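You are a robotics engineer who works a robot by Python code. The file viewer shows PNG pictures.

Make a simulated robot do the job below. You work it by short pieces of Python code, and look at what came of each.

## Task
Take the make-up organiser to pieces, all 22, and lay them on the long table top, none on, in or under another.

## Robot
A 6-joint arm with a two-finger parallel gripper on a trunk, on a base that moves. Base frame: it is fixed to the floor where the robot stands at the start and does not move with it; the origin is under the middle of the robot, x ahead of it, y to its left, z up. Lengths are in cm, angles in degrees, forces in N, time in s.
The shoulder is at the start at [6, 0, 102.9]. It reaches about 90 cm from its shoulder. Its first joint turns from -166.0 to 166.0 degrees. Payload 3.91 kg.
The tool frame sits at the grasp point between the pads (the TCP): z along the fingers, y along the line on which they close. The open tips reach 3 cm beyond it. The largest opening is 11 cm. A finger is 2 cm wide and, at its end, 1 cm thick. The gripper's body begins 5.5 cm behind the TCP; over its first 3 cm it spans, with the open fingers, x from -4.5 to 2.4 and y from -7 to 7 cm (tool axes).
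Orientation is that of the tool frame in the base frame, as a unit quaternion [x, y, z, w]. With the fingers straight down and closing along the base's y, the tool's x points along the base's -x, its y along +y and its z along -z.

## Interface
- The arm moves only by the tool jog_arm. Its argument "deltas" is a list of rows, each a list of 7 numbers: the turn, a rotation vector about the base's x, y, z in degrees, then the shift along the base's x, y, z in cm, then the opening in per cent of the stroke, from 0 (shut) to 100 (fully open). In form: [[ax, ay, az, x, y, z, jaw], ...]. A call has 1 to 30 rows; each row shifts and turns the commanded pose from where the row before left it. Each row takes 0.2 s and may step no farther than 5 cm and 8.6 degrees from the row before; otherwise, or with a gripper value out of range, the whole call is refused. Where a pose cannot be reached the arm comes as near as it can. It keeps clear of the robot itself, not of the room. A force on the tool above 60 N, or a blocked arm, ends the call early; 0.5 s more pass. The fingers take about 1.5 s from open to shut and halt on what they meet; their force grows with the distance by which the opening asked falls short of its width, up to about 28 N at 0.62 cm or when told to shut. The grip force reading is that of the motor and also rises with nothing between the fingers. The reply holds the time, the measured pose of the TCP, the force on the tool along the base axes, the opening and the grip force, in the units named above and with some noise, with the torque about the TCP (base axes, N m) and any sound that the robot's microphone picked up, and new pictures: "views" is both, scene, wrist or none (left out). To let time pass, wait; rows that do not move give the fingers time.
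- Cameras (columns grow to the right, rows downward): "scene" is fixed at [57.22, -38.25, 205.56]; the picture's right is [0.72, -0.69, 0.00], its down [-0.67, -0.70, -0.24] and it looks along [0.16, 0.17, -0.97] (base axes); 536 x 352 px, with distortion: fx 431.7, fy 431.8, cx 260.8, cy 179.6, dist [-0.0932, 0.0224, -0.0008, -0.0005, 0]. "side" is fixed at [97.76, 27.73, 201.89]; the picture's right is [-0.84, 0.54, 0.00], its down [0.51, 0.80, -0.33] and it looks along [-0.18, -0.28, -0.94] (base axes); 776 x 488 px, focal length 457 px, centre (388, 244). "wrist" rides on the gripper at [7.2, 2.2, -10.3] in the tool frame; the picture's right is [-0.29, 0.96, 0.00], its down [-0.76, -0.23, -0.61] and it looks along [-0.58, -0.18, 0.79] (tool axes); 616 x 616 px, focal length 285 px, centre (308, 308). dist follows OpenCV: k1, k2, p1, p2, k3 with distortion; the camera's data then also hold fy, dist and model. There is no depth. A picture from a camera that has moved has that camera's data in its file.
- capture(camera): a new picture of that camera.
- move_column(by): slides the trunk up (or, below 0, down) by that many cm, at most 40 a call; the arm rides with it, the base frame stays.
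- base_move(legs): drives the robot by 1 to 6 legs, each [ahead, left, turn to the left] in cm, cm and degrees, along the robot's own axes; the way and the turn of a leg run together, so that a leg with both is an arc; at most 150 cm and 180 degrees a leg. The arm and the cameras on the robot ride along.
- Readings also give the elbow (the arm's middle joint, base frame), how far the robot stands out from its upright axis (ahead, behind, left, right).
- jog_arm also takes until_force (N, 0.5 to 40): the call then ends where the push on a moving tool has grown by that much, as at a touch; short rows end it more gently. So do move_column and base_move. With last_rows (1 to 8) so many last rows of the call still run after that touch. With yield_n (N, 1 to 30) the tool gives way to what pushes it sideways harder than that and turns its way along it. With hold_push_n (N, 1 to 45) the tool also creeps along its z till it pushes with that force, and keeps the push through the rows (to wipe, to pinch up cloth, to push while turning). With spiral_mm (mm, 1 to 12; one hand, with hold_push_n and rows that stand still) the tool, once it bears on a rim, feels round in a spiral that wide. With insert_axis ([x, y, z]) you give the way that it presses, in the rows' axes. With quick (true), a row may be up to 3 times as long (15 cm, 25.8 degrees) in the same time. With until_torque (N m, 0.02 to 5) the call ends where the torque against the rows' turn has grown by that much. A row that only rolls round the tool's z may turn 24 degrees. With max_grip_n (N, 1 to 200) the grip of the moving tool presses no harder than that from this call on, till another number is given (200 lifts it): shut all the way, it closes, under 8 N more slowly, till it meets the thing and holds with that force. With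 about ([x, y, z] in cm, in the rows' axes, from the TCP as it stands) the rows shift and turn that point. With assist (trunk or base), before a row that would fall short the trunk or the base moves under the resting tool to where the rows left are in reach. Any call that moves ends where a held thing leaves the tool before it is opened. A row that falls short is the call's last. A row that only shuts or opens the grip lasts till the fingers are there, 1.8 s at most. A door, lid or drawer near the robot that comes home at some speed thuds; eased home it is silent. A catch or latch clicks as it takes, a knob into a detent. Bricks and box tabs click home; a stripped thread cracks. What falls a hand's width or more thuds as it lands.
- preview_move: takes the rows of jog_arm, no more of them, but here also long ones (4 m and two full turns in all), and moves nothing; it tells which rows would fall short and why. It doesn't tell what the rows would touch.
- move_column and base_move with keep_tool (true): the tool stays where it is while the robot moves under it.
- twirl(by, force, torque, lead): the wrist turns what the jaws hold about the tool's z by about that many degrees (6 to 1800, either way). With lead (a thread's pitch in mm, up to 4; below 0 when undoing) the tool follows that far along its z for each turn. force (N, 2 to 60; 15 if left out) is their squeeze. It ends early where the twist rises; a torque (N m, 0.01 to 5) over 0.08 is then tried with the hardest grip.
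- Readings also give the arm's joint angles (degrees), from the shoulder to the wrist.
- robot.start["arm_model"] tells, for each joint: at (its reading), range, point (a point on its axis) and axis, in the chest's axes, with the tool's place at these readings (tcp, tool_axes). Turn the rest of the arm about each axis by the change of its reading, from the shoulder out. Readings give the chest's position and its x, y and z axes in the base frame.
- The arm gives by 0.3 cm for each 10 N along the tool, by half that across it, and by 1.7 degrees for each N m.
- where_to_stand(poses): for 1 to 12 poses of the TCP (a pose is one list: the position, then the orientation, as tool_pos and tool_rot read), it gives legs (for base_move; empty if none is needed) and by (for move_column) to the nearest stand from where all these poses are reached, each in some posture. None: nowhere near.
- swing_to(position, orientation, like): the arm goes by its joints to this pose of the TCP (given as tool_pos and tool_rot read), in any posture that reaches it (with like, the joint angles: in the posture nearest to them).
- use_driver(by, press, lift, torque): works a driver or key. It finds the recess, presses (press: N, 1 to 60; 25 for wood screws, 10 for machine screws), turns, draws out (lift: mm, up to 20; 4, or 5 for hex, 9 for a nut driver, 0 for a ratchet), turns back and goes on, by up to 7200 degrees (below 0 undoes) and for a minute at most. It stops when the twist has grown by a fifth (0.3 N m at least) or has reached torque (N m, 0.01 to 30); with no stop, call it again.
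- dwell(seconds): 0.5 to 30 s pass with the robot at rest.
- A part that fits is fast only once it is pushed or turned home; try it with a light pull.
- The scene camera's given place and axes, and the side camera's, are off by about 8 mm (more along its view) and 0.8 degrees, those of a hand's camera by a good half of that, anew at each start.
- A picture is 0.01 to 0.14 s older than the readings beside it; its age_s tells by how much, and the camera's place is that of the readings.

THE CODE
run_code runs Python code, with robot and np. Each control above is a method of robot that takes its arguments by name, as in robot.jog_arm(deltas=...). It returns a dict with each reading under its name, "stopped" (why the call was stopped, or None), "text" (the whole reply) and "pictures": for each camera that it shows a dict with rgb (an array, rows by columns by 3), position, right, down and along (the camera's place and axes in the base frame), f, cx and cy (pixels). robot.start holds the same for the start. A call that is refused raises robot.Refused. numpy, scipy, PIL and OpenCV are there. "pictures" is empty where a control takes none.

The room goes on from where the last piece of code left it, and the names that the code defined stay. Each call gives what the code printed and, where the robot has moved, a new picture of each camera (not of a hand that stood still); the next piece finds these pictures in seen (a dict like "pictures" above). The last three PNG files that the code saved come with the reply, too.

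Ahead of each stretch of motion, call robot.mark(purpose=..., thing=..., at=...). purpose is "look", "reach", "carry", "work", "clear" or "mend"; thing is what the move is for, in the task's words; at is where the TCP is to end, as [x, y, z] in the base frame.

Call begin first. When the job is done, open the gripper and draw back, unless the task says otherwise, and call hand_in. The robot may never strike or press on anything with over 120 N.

Request:
begin()

```text
The code runs in /workdir/runs/start0.
t: 0.0
tool_pos: [28.84, -33.7, 105.21]
tool_rot: [0.0, 1.0, 0.001, 0.0]
contact_force: [-0.7, 0.2, -0.1]
torque: [0.0, 0.01, 0.0]
width: 11.02
grip_force: 0.1
joint angles: [56.0, 19.5, 0.0, 87.1, 0.0, 73.4, -56.0]
elbow: [11.14, -7.63, 138.43]
trunk travel left (down, up): [-46.9, 12.1]
robot x, y, heading: [-0.05, -0.19, 0.1]
stands out: [34.1, 29.6, 29.6, 40.7]
chest position: [-0.05, -0.14, 102.87]
chest axes: [[1.0, 0.0, -0.0002], [0.0, 1.0, 0.0002], [0.0002, -0.0002, 1.0]]
at 0 s; pictures: scene, wrist, side
```

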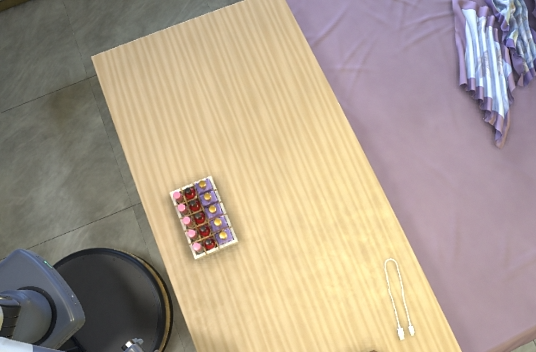

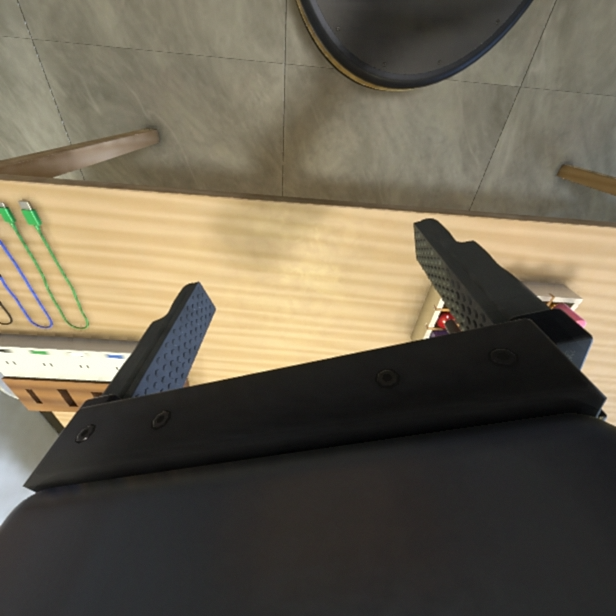

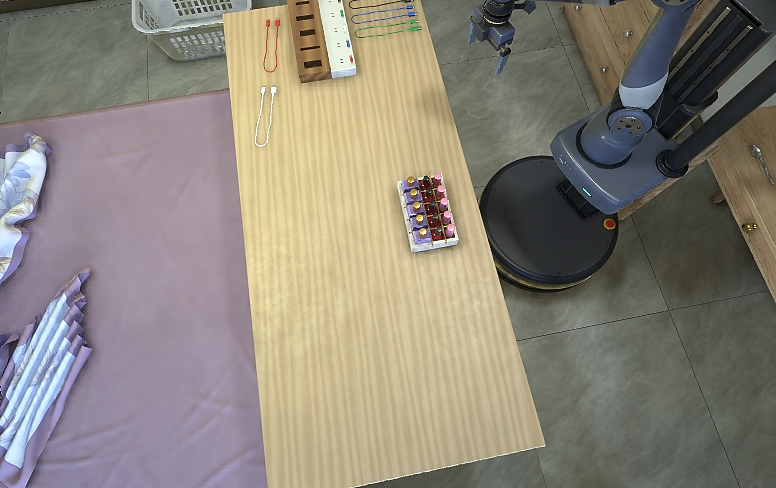

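```python
import numpy as np, cv2
from PIL import Image
print(robot.start.keys())
for k,v in robot.start.items():
    if k!='pictures': print(k, v)
P=robot.start['pictures']
for k,v in P.items():
    print(k,{a:b for a,b in v.items() if a!='rgb'}, v['rgb'].shape)
def crop(img,x0,y0,x1,y1,s,name):
    im=Image.fromarray(img[y0:y1,x0:x1]).resize(((x1-x0)*s,(y1-y0)*s),Image.BICUBIC); im.save(name)
crop(P['scene']['rgb'],150,160,260,275,8,'a.png')
crop(P['side']['rgb'],380,160,480,265,9,'b.png')
```

```text
dict_keys(['stopped', 'text', 't', 'tool_pos', 'tool_rot', 'contact_force', 'torque', 'width', 'grip_force', 'joint angles', 'elbow', 'trunk travel left (down, up)', 'robot x, y, heading', 'stands out', 'chest position', 'chest axes', 'pictures', 'arm_model'])
stopped None
text t: 0.0
tool_pos: [28.84, -33.7, 105.21]
tool_rot: [0.0, 1.0, 0.001, 0.0]
contact_force: [-0.7, 0.2, -0.1]
torque: [0.0, 0.01, 0.0]
width: 11.02
grip_force: 0.1
joint angles: [56.0, 19.5, 0.0, 87.1, 0.0, 73.4, -56.0]
elbow: [11.14, -7.63, 138.43]
trunk travel left (down, up): [-46.9, 12.1]
robot x, y, heading: [-0.05, -0.19, 0.1]
stands out: [34.1, 29.6, 29.6, 40.7]
chest position: [-0.05, -0.14, 102.87]
chest axes: [[1.0, 0.0, -0.0002], [0.0, 1.0, 0.0002], [0.0002, -0.0002, 1.0]]
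t 0.0
tool_pos [28.84, -33.7, 105.21]
tool_rot [0.0, 1.0, 0.001, 0.0]
contact_force [-0.7, 0.2, -0.1]
torque [0.0, 0.01, 0.0]
width 11.02
grip_force 0.1
joint angles [56.0, 19.5, 0.0, 87.1, 0.0, 73.4, -56.0]
elbow [11.14, -7.63, 138.43]
trunk travel left (down, up) [-46.9, 12.1]
robot x, y, heading [-0.05, -0.19, 0.1]
stands out [34.1, 29.6, 29.6, 40.7]
chest position [-0.05, -0.14, 102.87]
chest axes [[1.0, 0.0, -0.0002], [0.0, 1.0, 0.0002], [0.0002, -0.0002, 1.0]]
arm_model {'at': [55.97, 19.47, 0.0, 87.09, 0.0, 73.43, -55.97], 'range': [[-164.0, 164.0], [-84.0, 118.0], [0.0, 0.0], [2.0, 152.0], [-164.0, 164.0], [-115.0, 115.0], [-172.0, 172.0]], 'point': [[5.98, 0.02, -16.55], [5.98, 0.02, 0.02], [8.02, -2.99, 10.31], [11.18, -7.68, 35.34], [16.47, -15.51, 29.4], [28.73, -33.66, 22.89], [28.73, -33.67, 15.89]], 'axis': [[0.0002, -0.0002, -1.0], [0.8288, 0.5596, 0.0], [0.0, 0.0, 0.0], [0.8288, 0.5596, 0.0], [0.5364, -0.7944, -0.2848], [0.8288, 0.5596, 0.0], [0.0001, -0.0003, -1.0]], 'slides': [False, False, False, False, False, False, False], 'tcp': [28.73, -33.67, 2.39], 'tool_axes': [[-1.0, 0.0, -0.0001], [0.0, 1.0, -0.0003], [0.0001, -0.0003, -1.0]]}
scene {'position': array([ 57.22, -38.25, 205.56]), 'right': array([ 0.7198, -0.6942,  0.    ]), 'down': array([-0.6744, -0.6993, -0.237 ]), 'along': array([ 0.1645,  0.1706, -0.9715]), 'f': 431.7, 'cx': 260.8, 'cy': 179.6, 'fy': 431.8, 'dist': array([-0.0932,  0.0224, -0.0008, -0.0005,  0.    ]), 'model': 'radial', 'age_s': 0.045} (352, 536, 3)
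wrist {'position': array([ 21.57, -31.4 , 115.53]), 'right': array([2.890e-01, 9.574e-01, 5.000e-04]), 'down': array([ 0.761 , -0.2301,  0.6067]), 'along': array([ 0.5809, -0.1749, -0.795 ]), 'f': 285.4, 'cx': 308.0, 'cy': 308.0, 'age_s': 0.046} (616, 616, 3)
side {'position': array([ 97.76,  27.73, 201.89]), 'right': array([-0.8441,  0.5361,  0.    ]), 'down': array([ 0.506 ,  0.7967, -0.3305]), 'along': array([-0.1772, -0.2789, -0.9438]), 'f': 457.1, 'cx': 388.0, 'cy': 244.0, 'age_s': 0.056} (488, 776, 3)
at 0 s; pictures: a.png, b.png
```

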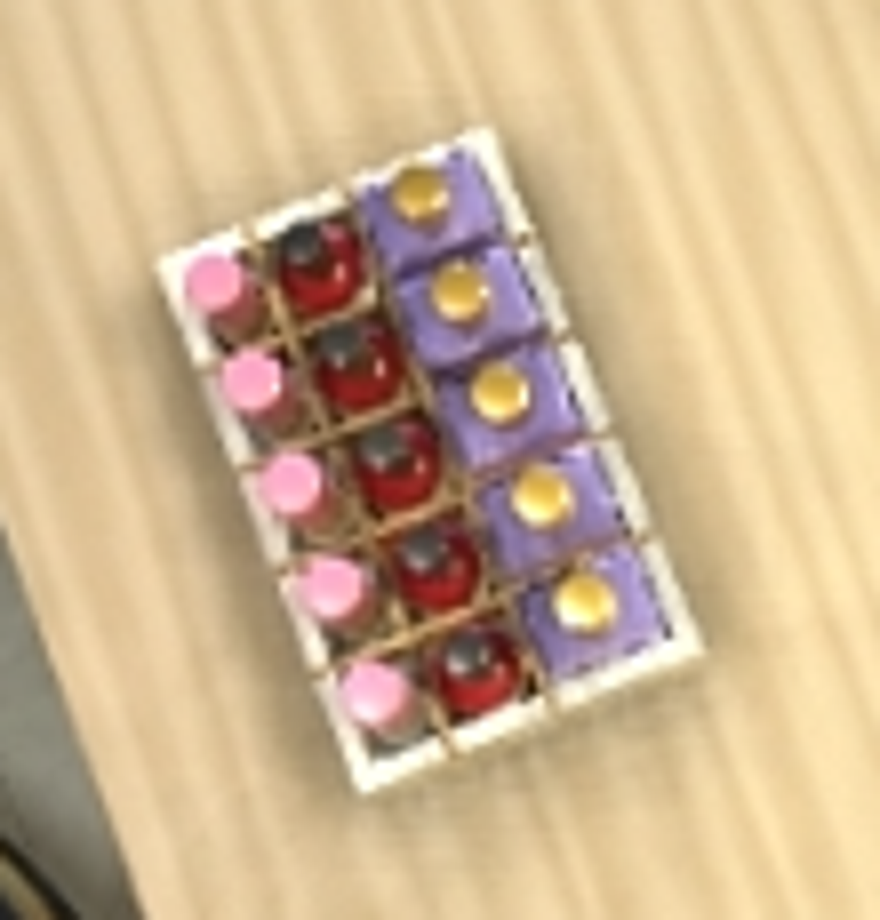

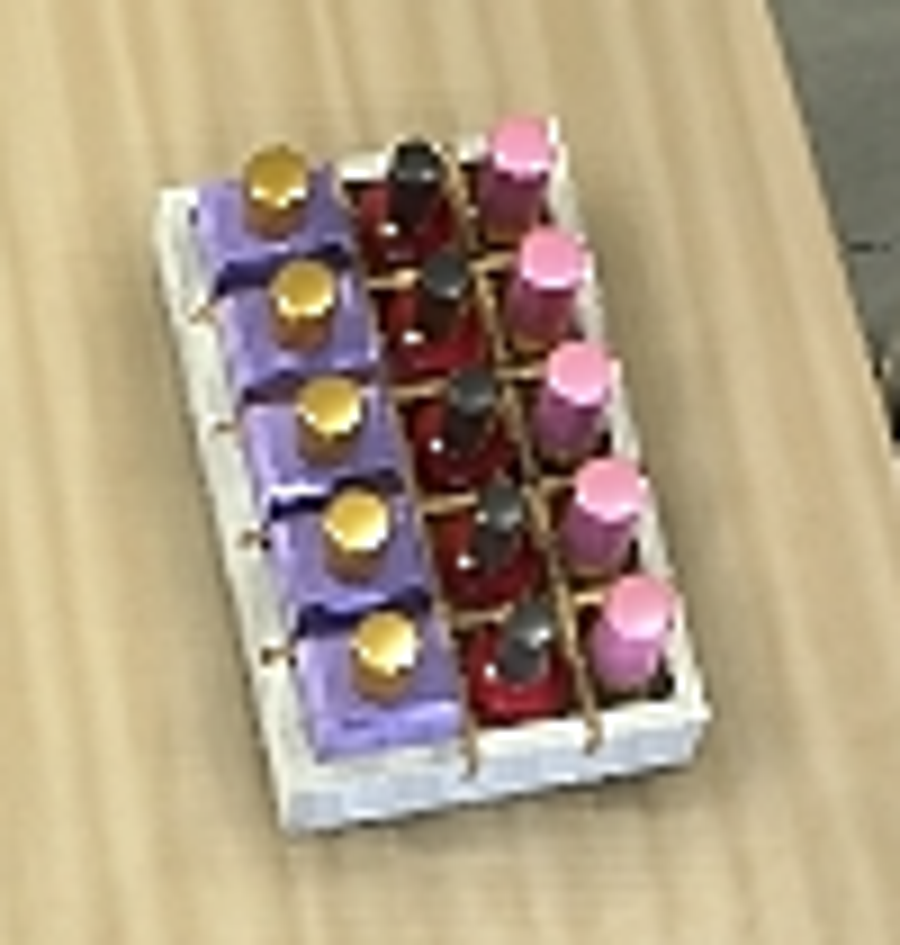

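```python
from scipy.spatial.transform import Rotation as R
from scipy.optimize import least_squares
def ray(c,u,v):
    fx=c['f']; fy=c.get('fy',fx)
    if 'dist' in c:
        K=np.array([[fx,0,c['cx']],[0,fy,c['cy']],[0,0,1]])
        x,y=cv2.undistortPoints(np.array([[[u,v]]],float),K,np.array(c['dist'],float))[0,0]
    else:
        x=(u-c['cx'])/fx; y=(v-c['cy'])/fy
    d=c['right']*x+c['down']*y+c['along']
    return np.array(c['position'],float),d/np.linalg.norm(d)
def proj(c,p):
    p=np.atleast_2d(np.array(p,float)); q=p-c['position']
    X=np.stack([q@c['right'],q@c['down'],q@c['along']],1)
    x=X[:,0]/X[:,2]; y=X[:,1]/X[:,2]
    if 'dist' in c:
        k1,k2,p1,p2,k3=c['dist']; r2=x*x+y*y; k=1+k1*r2+k2*r2*r2+k3*r2**3
        x,y=x*k+2*p1*x*y+p2*(r2+2*x*x), y*k+p1*(r2+2*y*y)+2*p2*x*y
    return np.stack([c['f']*x+c['cx'],c.get('fy',c['f'])*y+c['cy']],1)
def onz(c,u,v,z):
    o,d=ray(c,u,v); return o+d*(z-o[2])/d[2]
def tri(obs):
    A=np.zeros((3,3));b=np.zeros(3)
    rs=[ray(*o) for o in obs]
    for o,d in rs:
        M=np.eye(3)-np.outer(d,d);A+=M;b+=M@o
    p=np.linalg.solve(A,b)
    return p,[round(float(np.linalg.norm(np.cross(p-o,d))),2) for o,d in rs]
np.set_printoptions(precision=2,suppress=True)
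def avg(cam,n=8):
    L=[robot.capture(camera=cam)['pictures'][cam] for i in range(n)]
    c=dict(L[-1]); c['rgb']=np.mean([l['rgb'].astype(float) for l in L],0).round().astype(np.uint8); return c
S0=avg('scene'); D0=avg('side')
sc=lambda x,y:(S0,150+x/8-.5,160+y/8-.5)
sd=lambda x,y:(D0,380+x/9-.5,160+y/9-.5)
pink_s=[(376,690),(332,588),(292,484),(252,380),(214,283)]
pink_d=[(521,148),(551,259),(579,375),(609,489),(640,607)]
blk_s=[(466,652),(424,552),(385,447),(342,344),(303,243)]
blk_d=[(414,163),(444,274),(471,392),(500,509),(529,628)]
gold_s=[(583,601),(541,497),(499,393),(460,291),(420,192)]
gold_d=[(276,176),(303,291),(330,406),(357,520),(386,642)]
for n,a,b in [('pink',pink_s,pink_d),('blk',blk_s,blk_d),('gold',gold_s,gold_d)]:
    for s,d in zip(a,b): print(n,*tri([sc(*s),sd(*d)]))
for s,d in [((362,795),(556,120)),((706,652),(157,190)),((486,127),(283,790)),((156,260),(708,712))]:
    print('rim',*tri([sc(*s),sd(*d)]))
print('table corner',*tri([(S0,91.5,56),(D0,545,446)]))
print('cable',*tri([(S0,391,259),(D0,261,146)]))
crop(S0['rgb'],150,160,260,275,8,'a.png')
crop(D0['rgb'],380,160,480,265,9,'b.png')
crop(P['wrist']['rgb'],390,240,616,400,5,'c.png')
```

```text
pink [ 51.53 -17.82  81.79] [0.09, 0.09]
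pink [ 52.88 -14.01  81.65] [0.15, 0.15]
pink [ 54.38 -10.18  81.49] [0.18, 0.18]
pink [55.88 -6.36 81.66] [0.19, 0.19]
pink [57.27 -2.6  81.39] [0.19, 0.19]
blk [ 54.83 -19.11  82.04] [0.14, 0.14]
blk [ 56.15 -15.37  81.79] [0.15, 0.15]
blk [ 57.7  -11.52  81.6 ] [0.15, 0.15]
blk [59.16 -7.64 81.62] [0.2, 0.2]
blk [60.66 -3.83 81.59] [0.21, 0.21]
gold [ 59.1 -20.8  82.8] [0.17, 0.17]
gold [ 60.56 -16.99  82.6 ] [0.18, 0.18]
gold [ 62.04 -13.16  82.6 ] [0.19, 0.19]
gold [63.53 -9.43 82.72] [0.18, 0.18]
gold [64.98 -5.61 82.47] [0.18, 0.18]
rim [ 48.37 -19.62  77.7 ] [0.07, 0.07]
rim [ 61.14 -24.59  77.72] [0.15, 0.15]
rim [69.04 -4.36 77.75] [0.45, 0.45]
rim [56.27  0.63 77.78] [0.22, 0.22]
table corner [68.34 58.72 71.26] [0.26, 0.26]
cable [ 90.51 -60.35  73.78] [0.32, 0.32]
at 0 s; pictures: a.png, b.png, c.png
```

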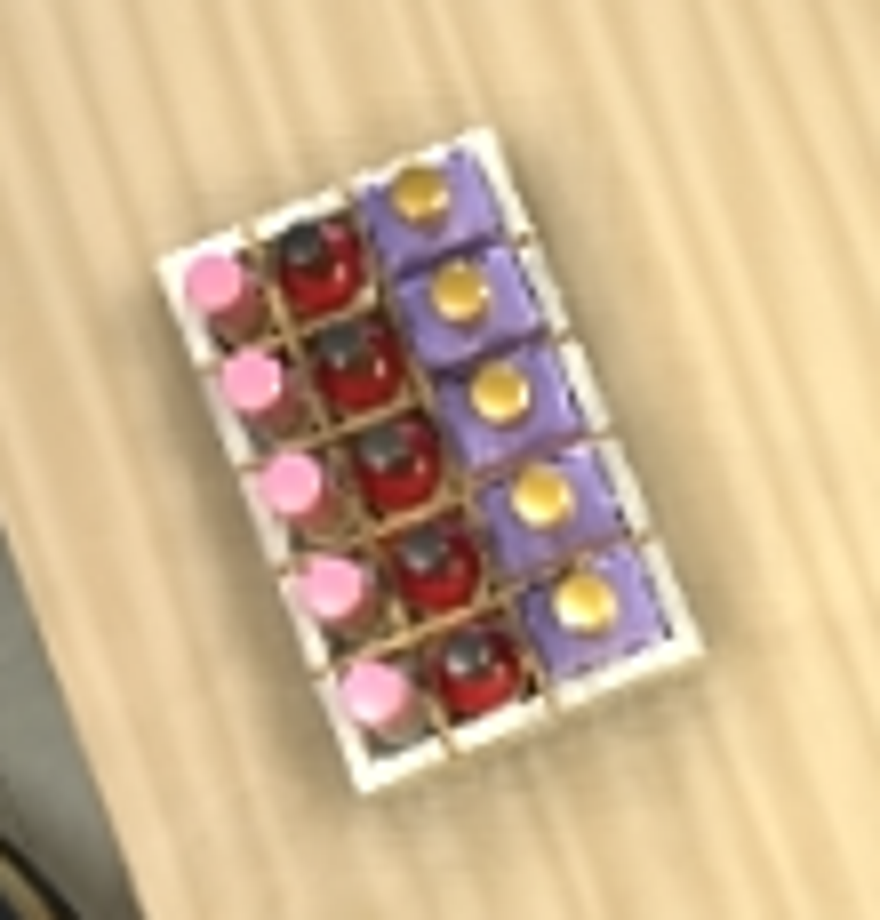

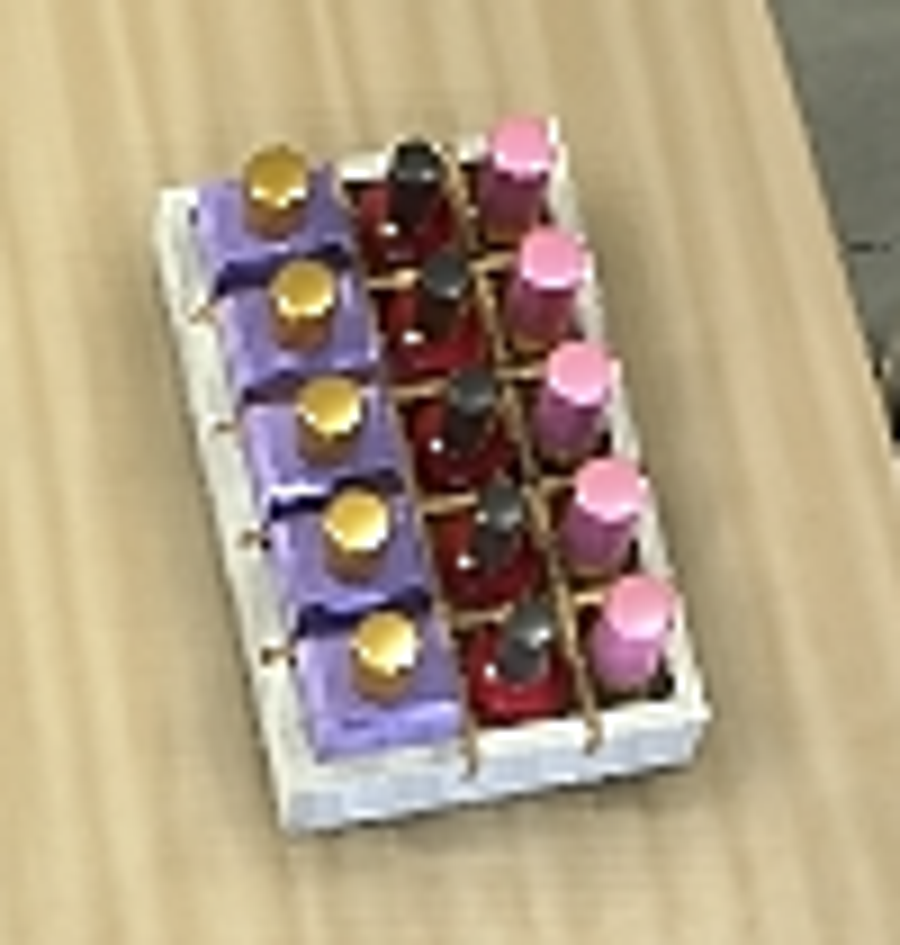

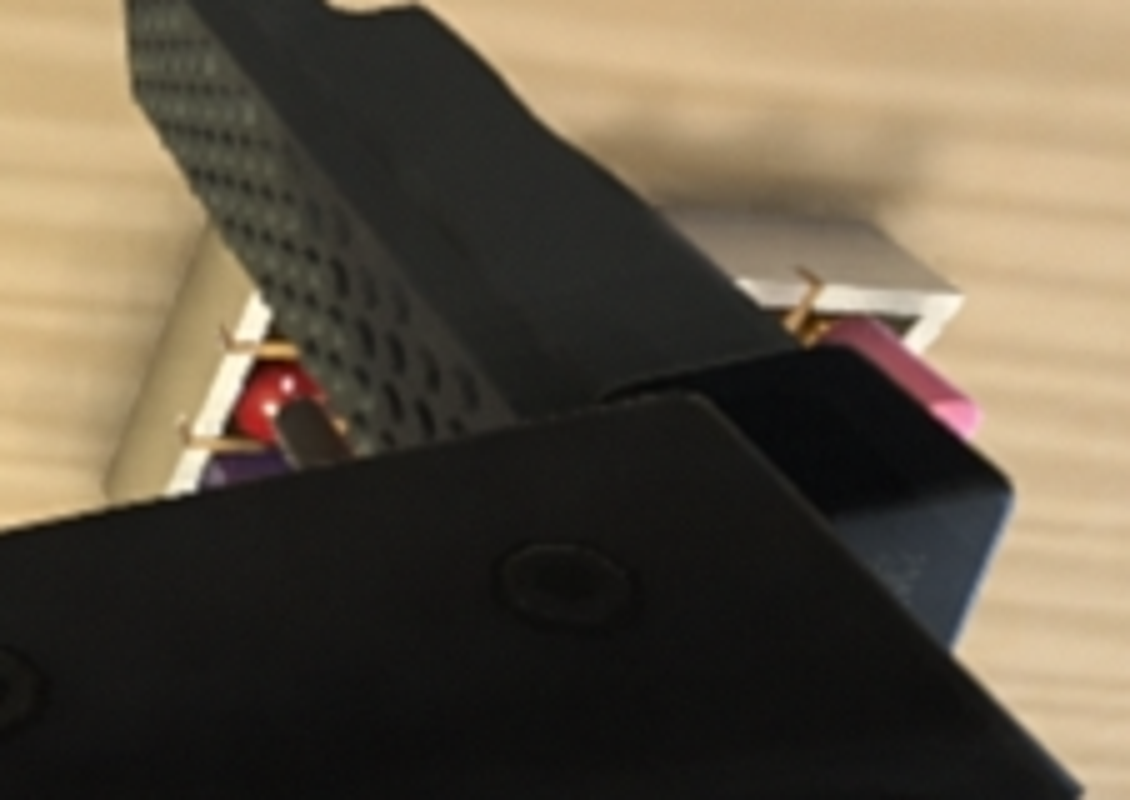

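```python
def ortho(c,z,x0,x1,y0,y1,s):
    # image: up = +x, left = +y
    xs=np.arange(x1,x0,-1/s); ys=np.arange(y1,y0,-1/s)
    X,Y=np.meshgrid(xs,ys,indexing='ij')
    uv=proj(c,np.stack([X.ravel(),Y.ravel(),np.full(X.size,z)],1)).reshape(X.shape+(2,)).astype(np.float32)
    return cv2.remap(c['rgb'],uv[...,0],uv[...,1],cv2.INTER_CUBIC)
def grid(im,x0,x1,y0,y1,s,st=10):
    im=im.copy()
    for x in range(int(np.ceil(x0/st))*st,int(x1)+1,st):
        r=int((x1-x)*s); cv2.line(im,(0,r),(im.shape[1],r),(0,0,255),1); cv2.putText(im,str(x),(2,r-2),0,0.4,(255,0,0),1)
    for y in range(int(np.ceil(y0/st))*st,int(y1)+1,st):
        r=int((y1-y)*s); cv2.line(im,(r,0),(r,im.shape[0]),(0,0,255),1); cv2.putText(im,str(y),(r+2,12),0,0.4,(255,0,0),1)
    return im
ext=(0,140,-110,70,6)
Image.fromarray(grid(ortho(D0,73,*ext),*ext)).save('a.png')
Image.fromarray(grid(ortho(S0,73,*ext),*ext)).save('b.png')
```

```text
at 0 s; pictures: a.png, b.png
```

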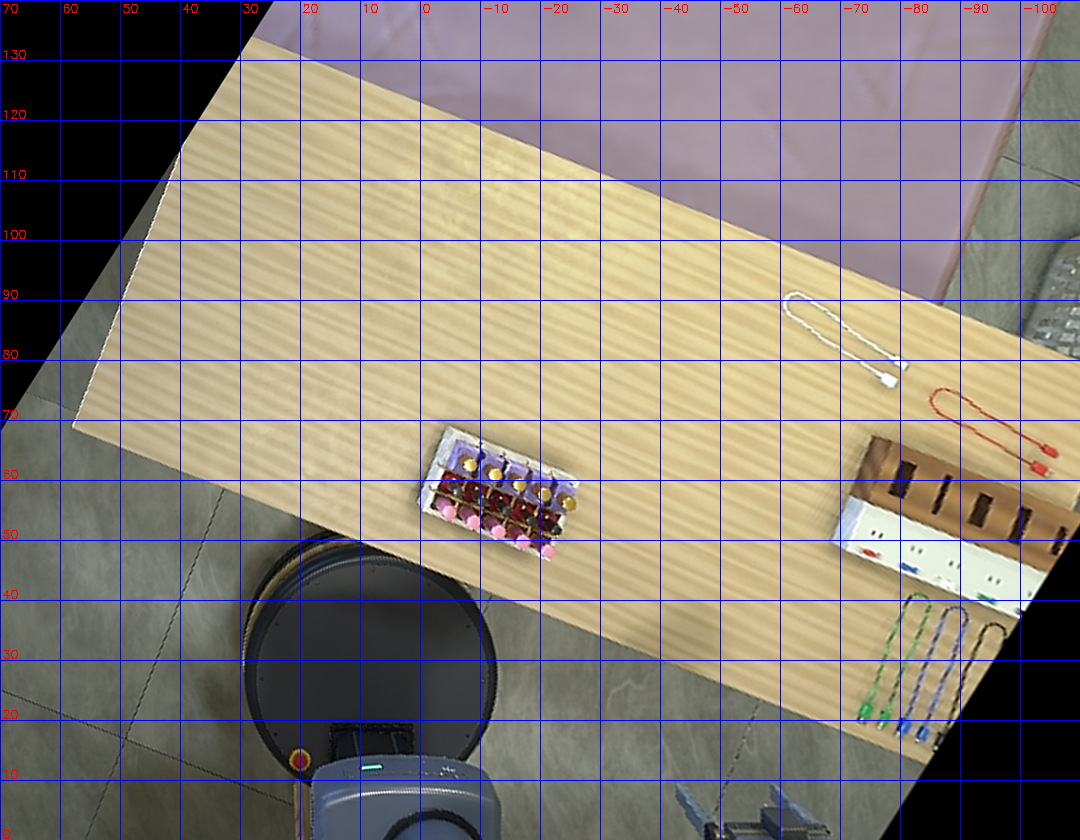

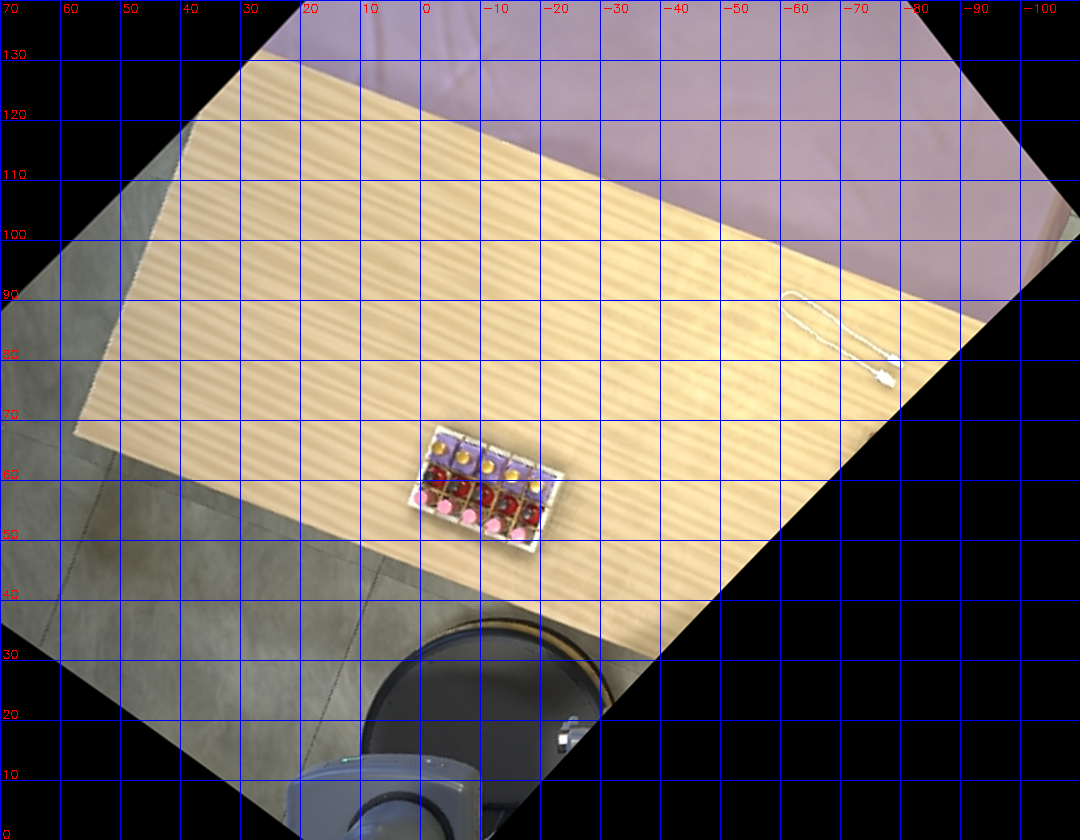

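```python
W0=avg('wrist',4)
r0=robot.start
def Rt(r): return R.from_quat(r['tool_rot'])
def cam_in_tool(c,r):
    M=Rt(r).as_matrix()
    return dict(position=M.T@(c['position']-np.array(r['tool_pos'])),right=M.T@c['right'],down=M.T@c['down'],along=M.T@c['along'],f=c['f'],cx=c['cx'],cy=c['cy'])
CT=cam_in_tool(P['wrist'],r0); print(CT)
im=cv2.resize(W0['rgb'],None,fx=2,fy=2,interpolation=cv2.INTER_CUBIC)
im=(255*(im/255.)**0.6).astype(np.uint8)
for s in (1,-1):
    for z in (3,2,1,0,-1,-2):
        pts=proj(CT,[[-1,s*5.5,z],[1,s*5.5,z],[1,s*6.5,z]])
        pts=((pts+.5)*2-.5).astype(np.int32)
        cv2.polylines(im,[pts],False,(255,0,0),1)
Image.fromarray(im[400:900,100:1232]).save('a.png')
```

```text
{'position': array([  7.27,   2.32, -10.32]), 'right': array([-0.29,  0.96,  0.  ]), 'down': array([-0.76, -0.23, -0.61]), 'along': array([-0.58, -0.18,  0.79]), 'f': 285.4, 'cx': 308.0, 'cy': 308.0}
at 0 s; pictures: a.png
```

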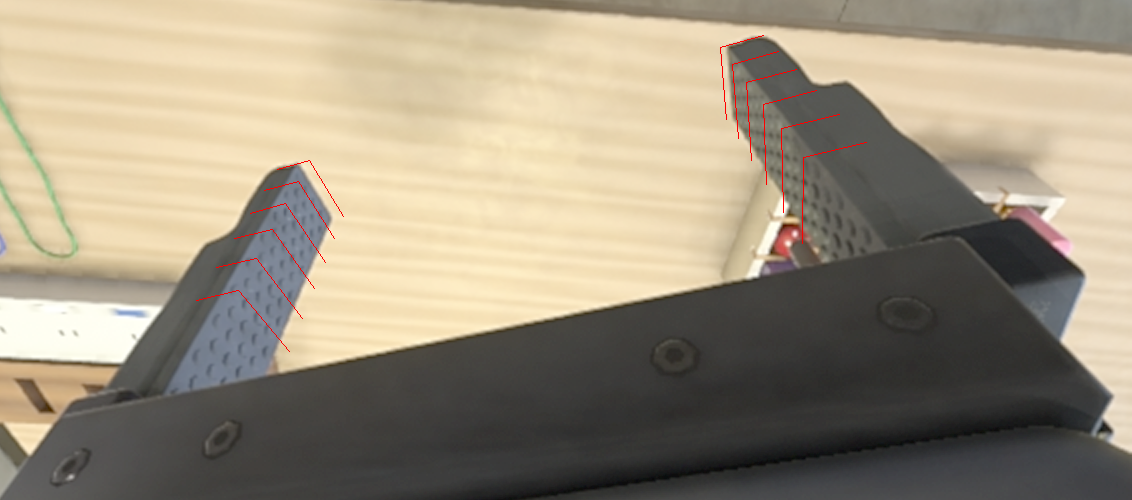

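```python
R0=R.from_quat([0,1,0,0])
ANG=-20.8
U=np.array([np.cos(np.radians(ANG)),np.sin(np.radians(ANG)),0]); V=np.array([-U[1],U[0],0]); Z=np.array([0,0,1.])
def B(u,v,z): return U*u+V*v+Z*z
def T(p): p=np.array(p); return np.array([p@U,p@V,p[2]])
def ori(yaw): return R.from_euler('z',yaw,degrees=True)*R0
ST=dict(r=robot.start,jaw=100.)
LOG=[]
def pct(w): return float(np.clip(w/11*100,0,100))
def smooth_path(pts,rad):
    pts=[np.array(p,float) for p in pts]; out=[pts[0]]
    for i in range(1,len(pts)-1):
        a,b,c=pts[i-1],pts[i],pts[i+1]
        r=rad[i-1] if hasattr(rad,'__len__') else rad
        r1,r2=(r if hasattr(r,'__len__') else (r,r))
        la,lc=np.linalg.norm(a-b),np.linalg.norm(c-b)
        r1=min(r1,la*(1 if i==1 else .5)); r2=min(r2,lc*(1 if i==len(pts)-2 else .5))
        p0=b+(a-b)/max(la,1e-9)*r1; p2=b+(c-b)/max(lc,1e-9)*r2
        for t in np.linspace(0,1,25): out.append((1-t)**2*p0+2*t*(1-t)*b+t*t*p2)
    out.append(pts[-1]); out=np.array(out)
    s=np.r_[0,np.cumsum(np.linalg.norm(np.diff(out,axis=0),axis=1))]
    return out,s
def plan(pts,rot=None,w=None,rad=3,vmax=4.4,acc=1.1,rwin=(0,1),wwin=(0,1),v0=None,v1=None,p0=None,r0=None,nmin=1):
    r=ST['r']; p0=np.array(r['tool_pos'],float) if p0 is None else p0; r0=Rt(r) if r0 is None else r0
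    out,s=smooth_path([p0]+list(pts),rad); L=s[-1]
    rv=np.zeros(3) if rot is None else (rot*r0.inv()).as_rotvec(degrees=True)
    j0=ST['jaw']; j1=j0 if w is None else pct(w)
    a0=acc if v0 is None else v0; a1=acc if v1 is None else v1
    n=nmin
    while True:
        k=np.arange(n); prof=np.minimum(vmax,np.minimum(a0*(k+.7),a1*(n-k-.3)))
        if prof.sum()>=L:
            f=np.r_[0,np.cumsum(prof)/prof.sum()]
            g=np.clip((f-rwin[0])/(rwin[1]-rwin[0]),0,1)
            if np.max(np.diff(g))*np.linalg.norm(rv)<=8.3: break
        n+=1
    pp=np.stack([np.interp(f*L,s,out[:,i]) for i in range(3)],1)
    h=np.clip((f-wwin[0])/(wwin[1]-wwin[0]),0,1)
    return [[*(rv*(g[i+1]-g[i])),*(pp[i+1]-pp[i]),j0+(j1-j0)*h[i+1]] for i in range(n)]
def show(r,tag=''):
    rr=Rt(r); e=(rr*R0.inv()).as_euler('zyx',degrees=True)
    print(tag,'t',r['t'],'uvz',T(r['tool_pos']),'eul',e,'F',r['contact_force'],'w',r['width'],'g',r['grip_force'],'stop',r['stopped'],[l for l in r['text'].split('\n') if 'sound' in l or 'short' in l or 'heard' in l])
def run(rows,tag='',**kw):
    rows=[[float(x) for x in q] for q in rows]
    for i in range(0,len(rows),30):
        r=robot.jog_arm(deltas=rows[i:i+30],**kw); ST['r']=r; ST['jaw']=rows[i:i+30][-1][6]; LOG.append({k:v for k,v in r.items() if k!='pictures'})
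        if r['stopped']: break
    show(r,tag); return r
def go(pts,rot=None,w=None,tag='',kw={},**k): return run(plan(pts,rot,w,**k),tag,**kw)
def mark(p,t,at): robot.mark(purpose=p,thing=t,at=[float(x) for x in at])
WV=[]
def wshot(n=3):
    L=[robot.capture(camera='wrist') for i in range(n)]
    c=dict(L[-1]['pictures']['wrist']); c['rgb']=np.mean([l['pictures']['wrist']['rgb'].astype(float) for l in L],0).round().astype(np.uint8)
    for k in ('position','right','down','along'): c[k]=np.mean([l['pictures']['wrist'][k] for l in L],0)
    if 'tool_pos' in L[-1]:
        c['tp']=np.mean([l['tool_pos'] for l in L],0); c['tr']=R.from_quat([l['tool_rot'] for l in L]).mean()
    else:
        c['tp']=np.array(ST['r']['tool_pos']); c['tr']=Rt(ST['r'])
    WV.append(c); return c
print(robot.capture(camera='wrist').keys())
rows=plan([[47,-26,101]],ori(25),7)
print(np.array(rows))
print(robot.preview_move(deltas=[[float(x) for x in q] for q in rows])['text'])
mark('reach','perfume bottle 1',[59.1,-20.8,84])
r=run(rows); print(r['text'])
c=wshot(); Image.fromarray(c['rgb']).resize((1232,1232),Image.BICUBIC).save('a.png')
```

```text
dict_keys(['stopped', 'text', 'taken', 'pictures'])
[[-0.   -0.    0.81  0.59  0.25 -0.14 98.82]
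 [-0.01 -0.    1.97  1.43  0.61 -0.33 95.96]
 [-0.01 -0.    3.12  2.27  0.96 -0.53 91.41]
 [-0.02 -0.    4.28  3.11  1.32 -0.72 85.19]
 [-0.02 -0.    4.63  3.36  1.43 -0.78 78.45]
 [-0.02 -0.    4.28  3.11  1.32 -0.72 72.22]
 [-0.01 -0.    3.12  2.27  0.96 -0.53 67.68]
 [-0.01 -0.    1.97  1.43  0.61 -0.33 64.81]
 [-0.   -0.    0.81  0.59  0.25 -0.14 63.64]]
every row is in reach
 t 3.3 uvz [ 53.2   -7.73 100.89] eul [25.07 -0.05 -0.22] F [0.4, 0.1, -0.3] w 6.97 g 0.0 stop None []
t: 3.3
tool_pos: [46.99, -26.12, 100.89]
tool_rot: [-0.217, 0.976, -0.002, 0.0]
contact_force: [0.4, 0.1, -0.3]
torque: [0.02, -0.04, -0.01]
width: 6.97
grip_force: 0.0
joint angles: [32.4, 33.5, 0.0, 75.1, -0.2, 71.3, -57.3]
elbow: [20.77, -9.54, 134.85]
joints allow a turn about the tool's z of: [230.0, -110.0]
trunk travel left (down, up): [-46.9, 12.1]
robot x, y, heading: [-0.05, -0.19, 0.1]
stands out: [52.3, 29.6, 29.6, 32.2]
chest position: [-0.01, -0.13, 102.87]
chest axes: [[1.0, 0.0, -0.0006], [0.0, 1.0, 0.0001], [0.0006, -0.0001, 1.0]]
at 3 s; pictures: scene, wrist, side, a.png
```

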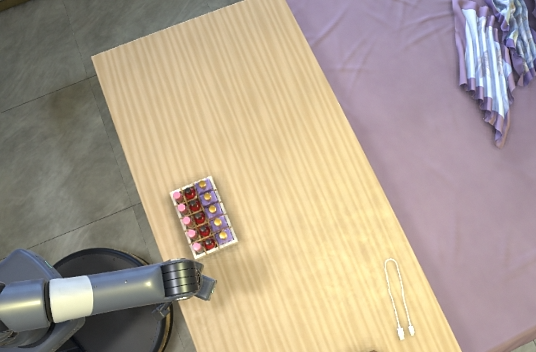

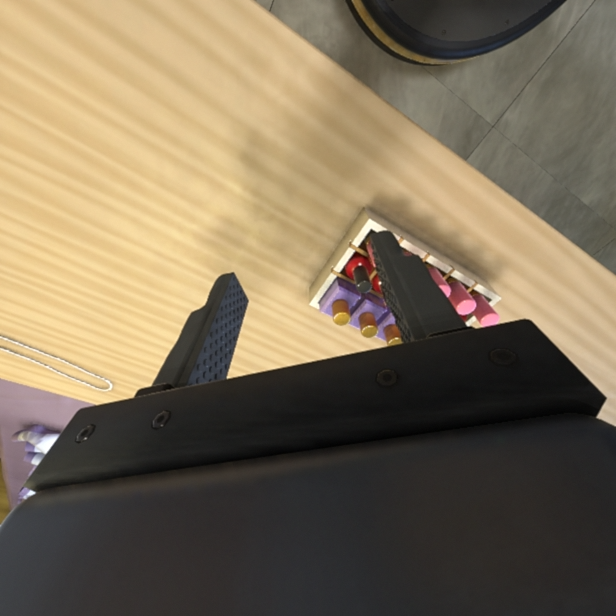

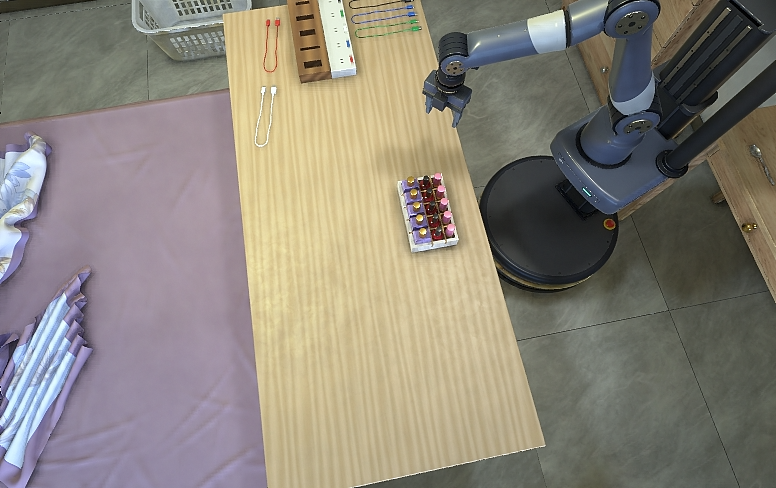

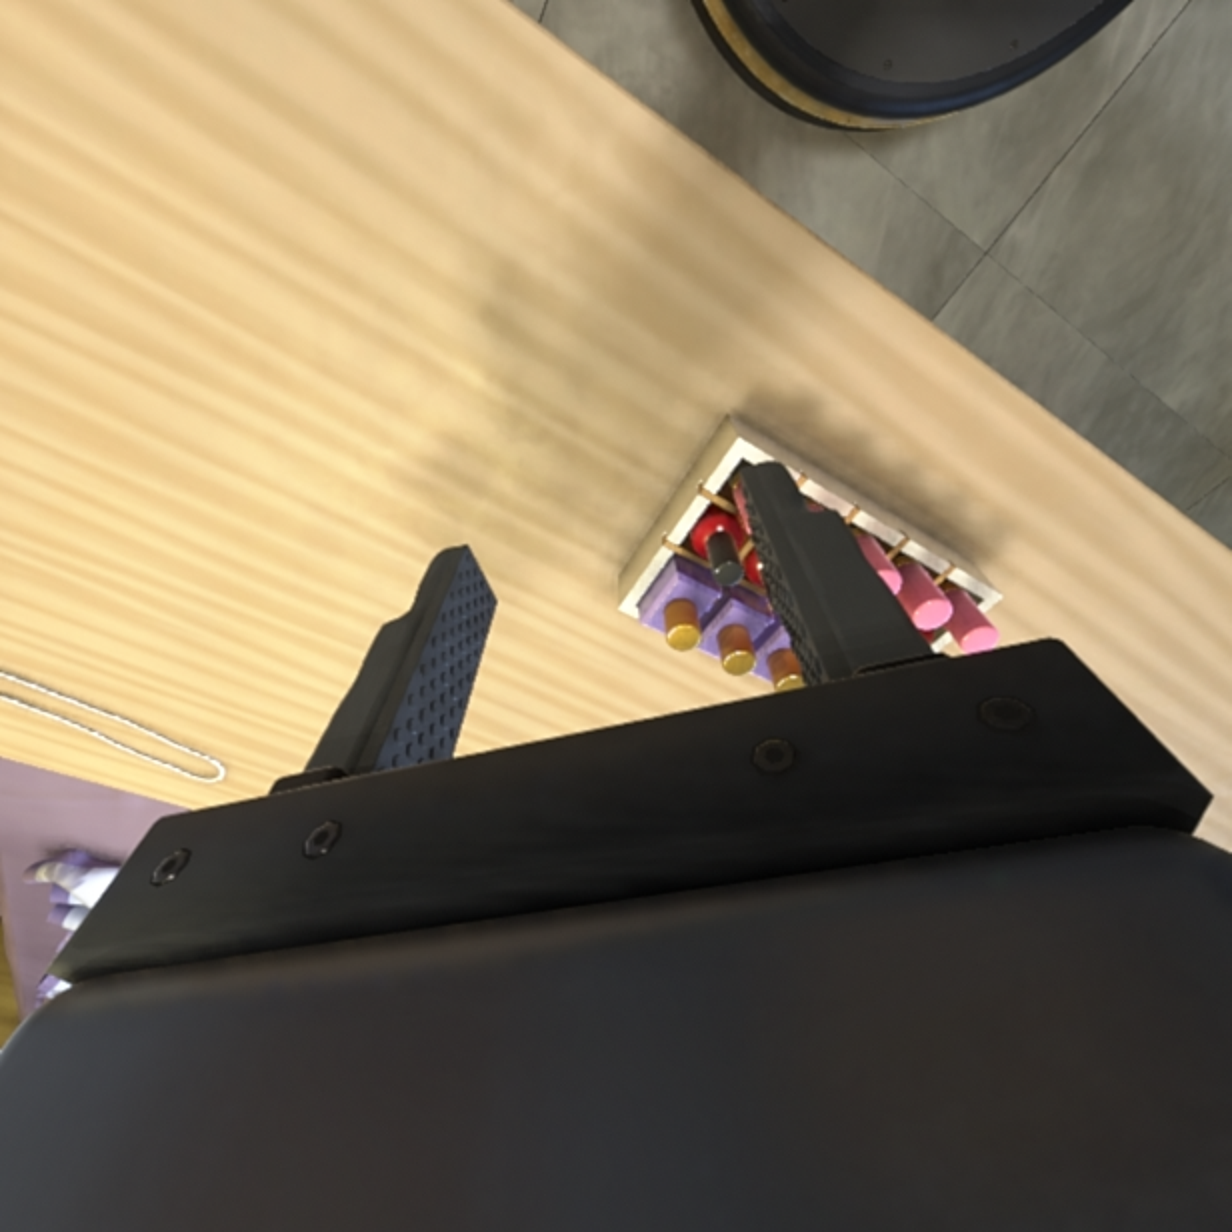

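```python
YU=ANG+90
r=go([[59.1,-20.8,95],[59.1,-20.8,91.5]],ori(YU),4.0,rad=3,rwin=(0,.9))
c=wshot()
def big(c,name,box=(150,100,500,400),s=4,g=0.8):
    x0,y0,x1,y1=box
    im=cv2.resize(c['rgb'][y0:y1,x0:x1],None,fx=s,fy=s,interpolation=cv2.INTER_CUBIC)
    im=(255*(im/255.)**g).astype(np.uint8); Image.fromarray(im).save(name); return im
big(c,'a.png');big(WV[0],'b.png',(290,190,520,360),6)
```

```text
t 5.8 uvz [62.53  1.46 91.68] eul [69.22 -0.09  0.07] F [0.6, 0.3, 0.2] w 4.03 g 0.1 stop None []
at 6 s; pictures: scene, wrist, side, a.png, b.png
```

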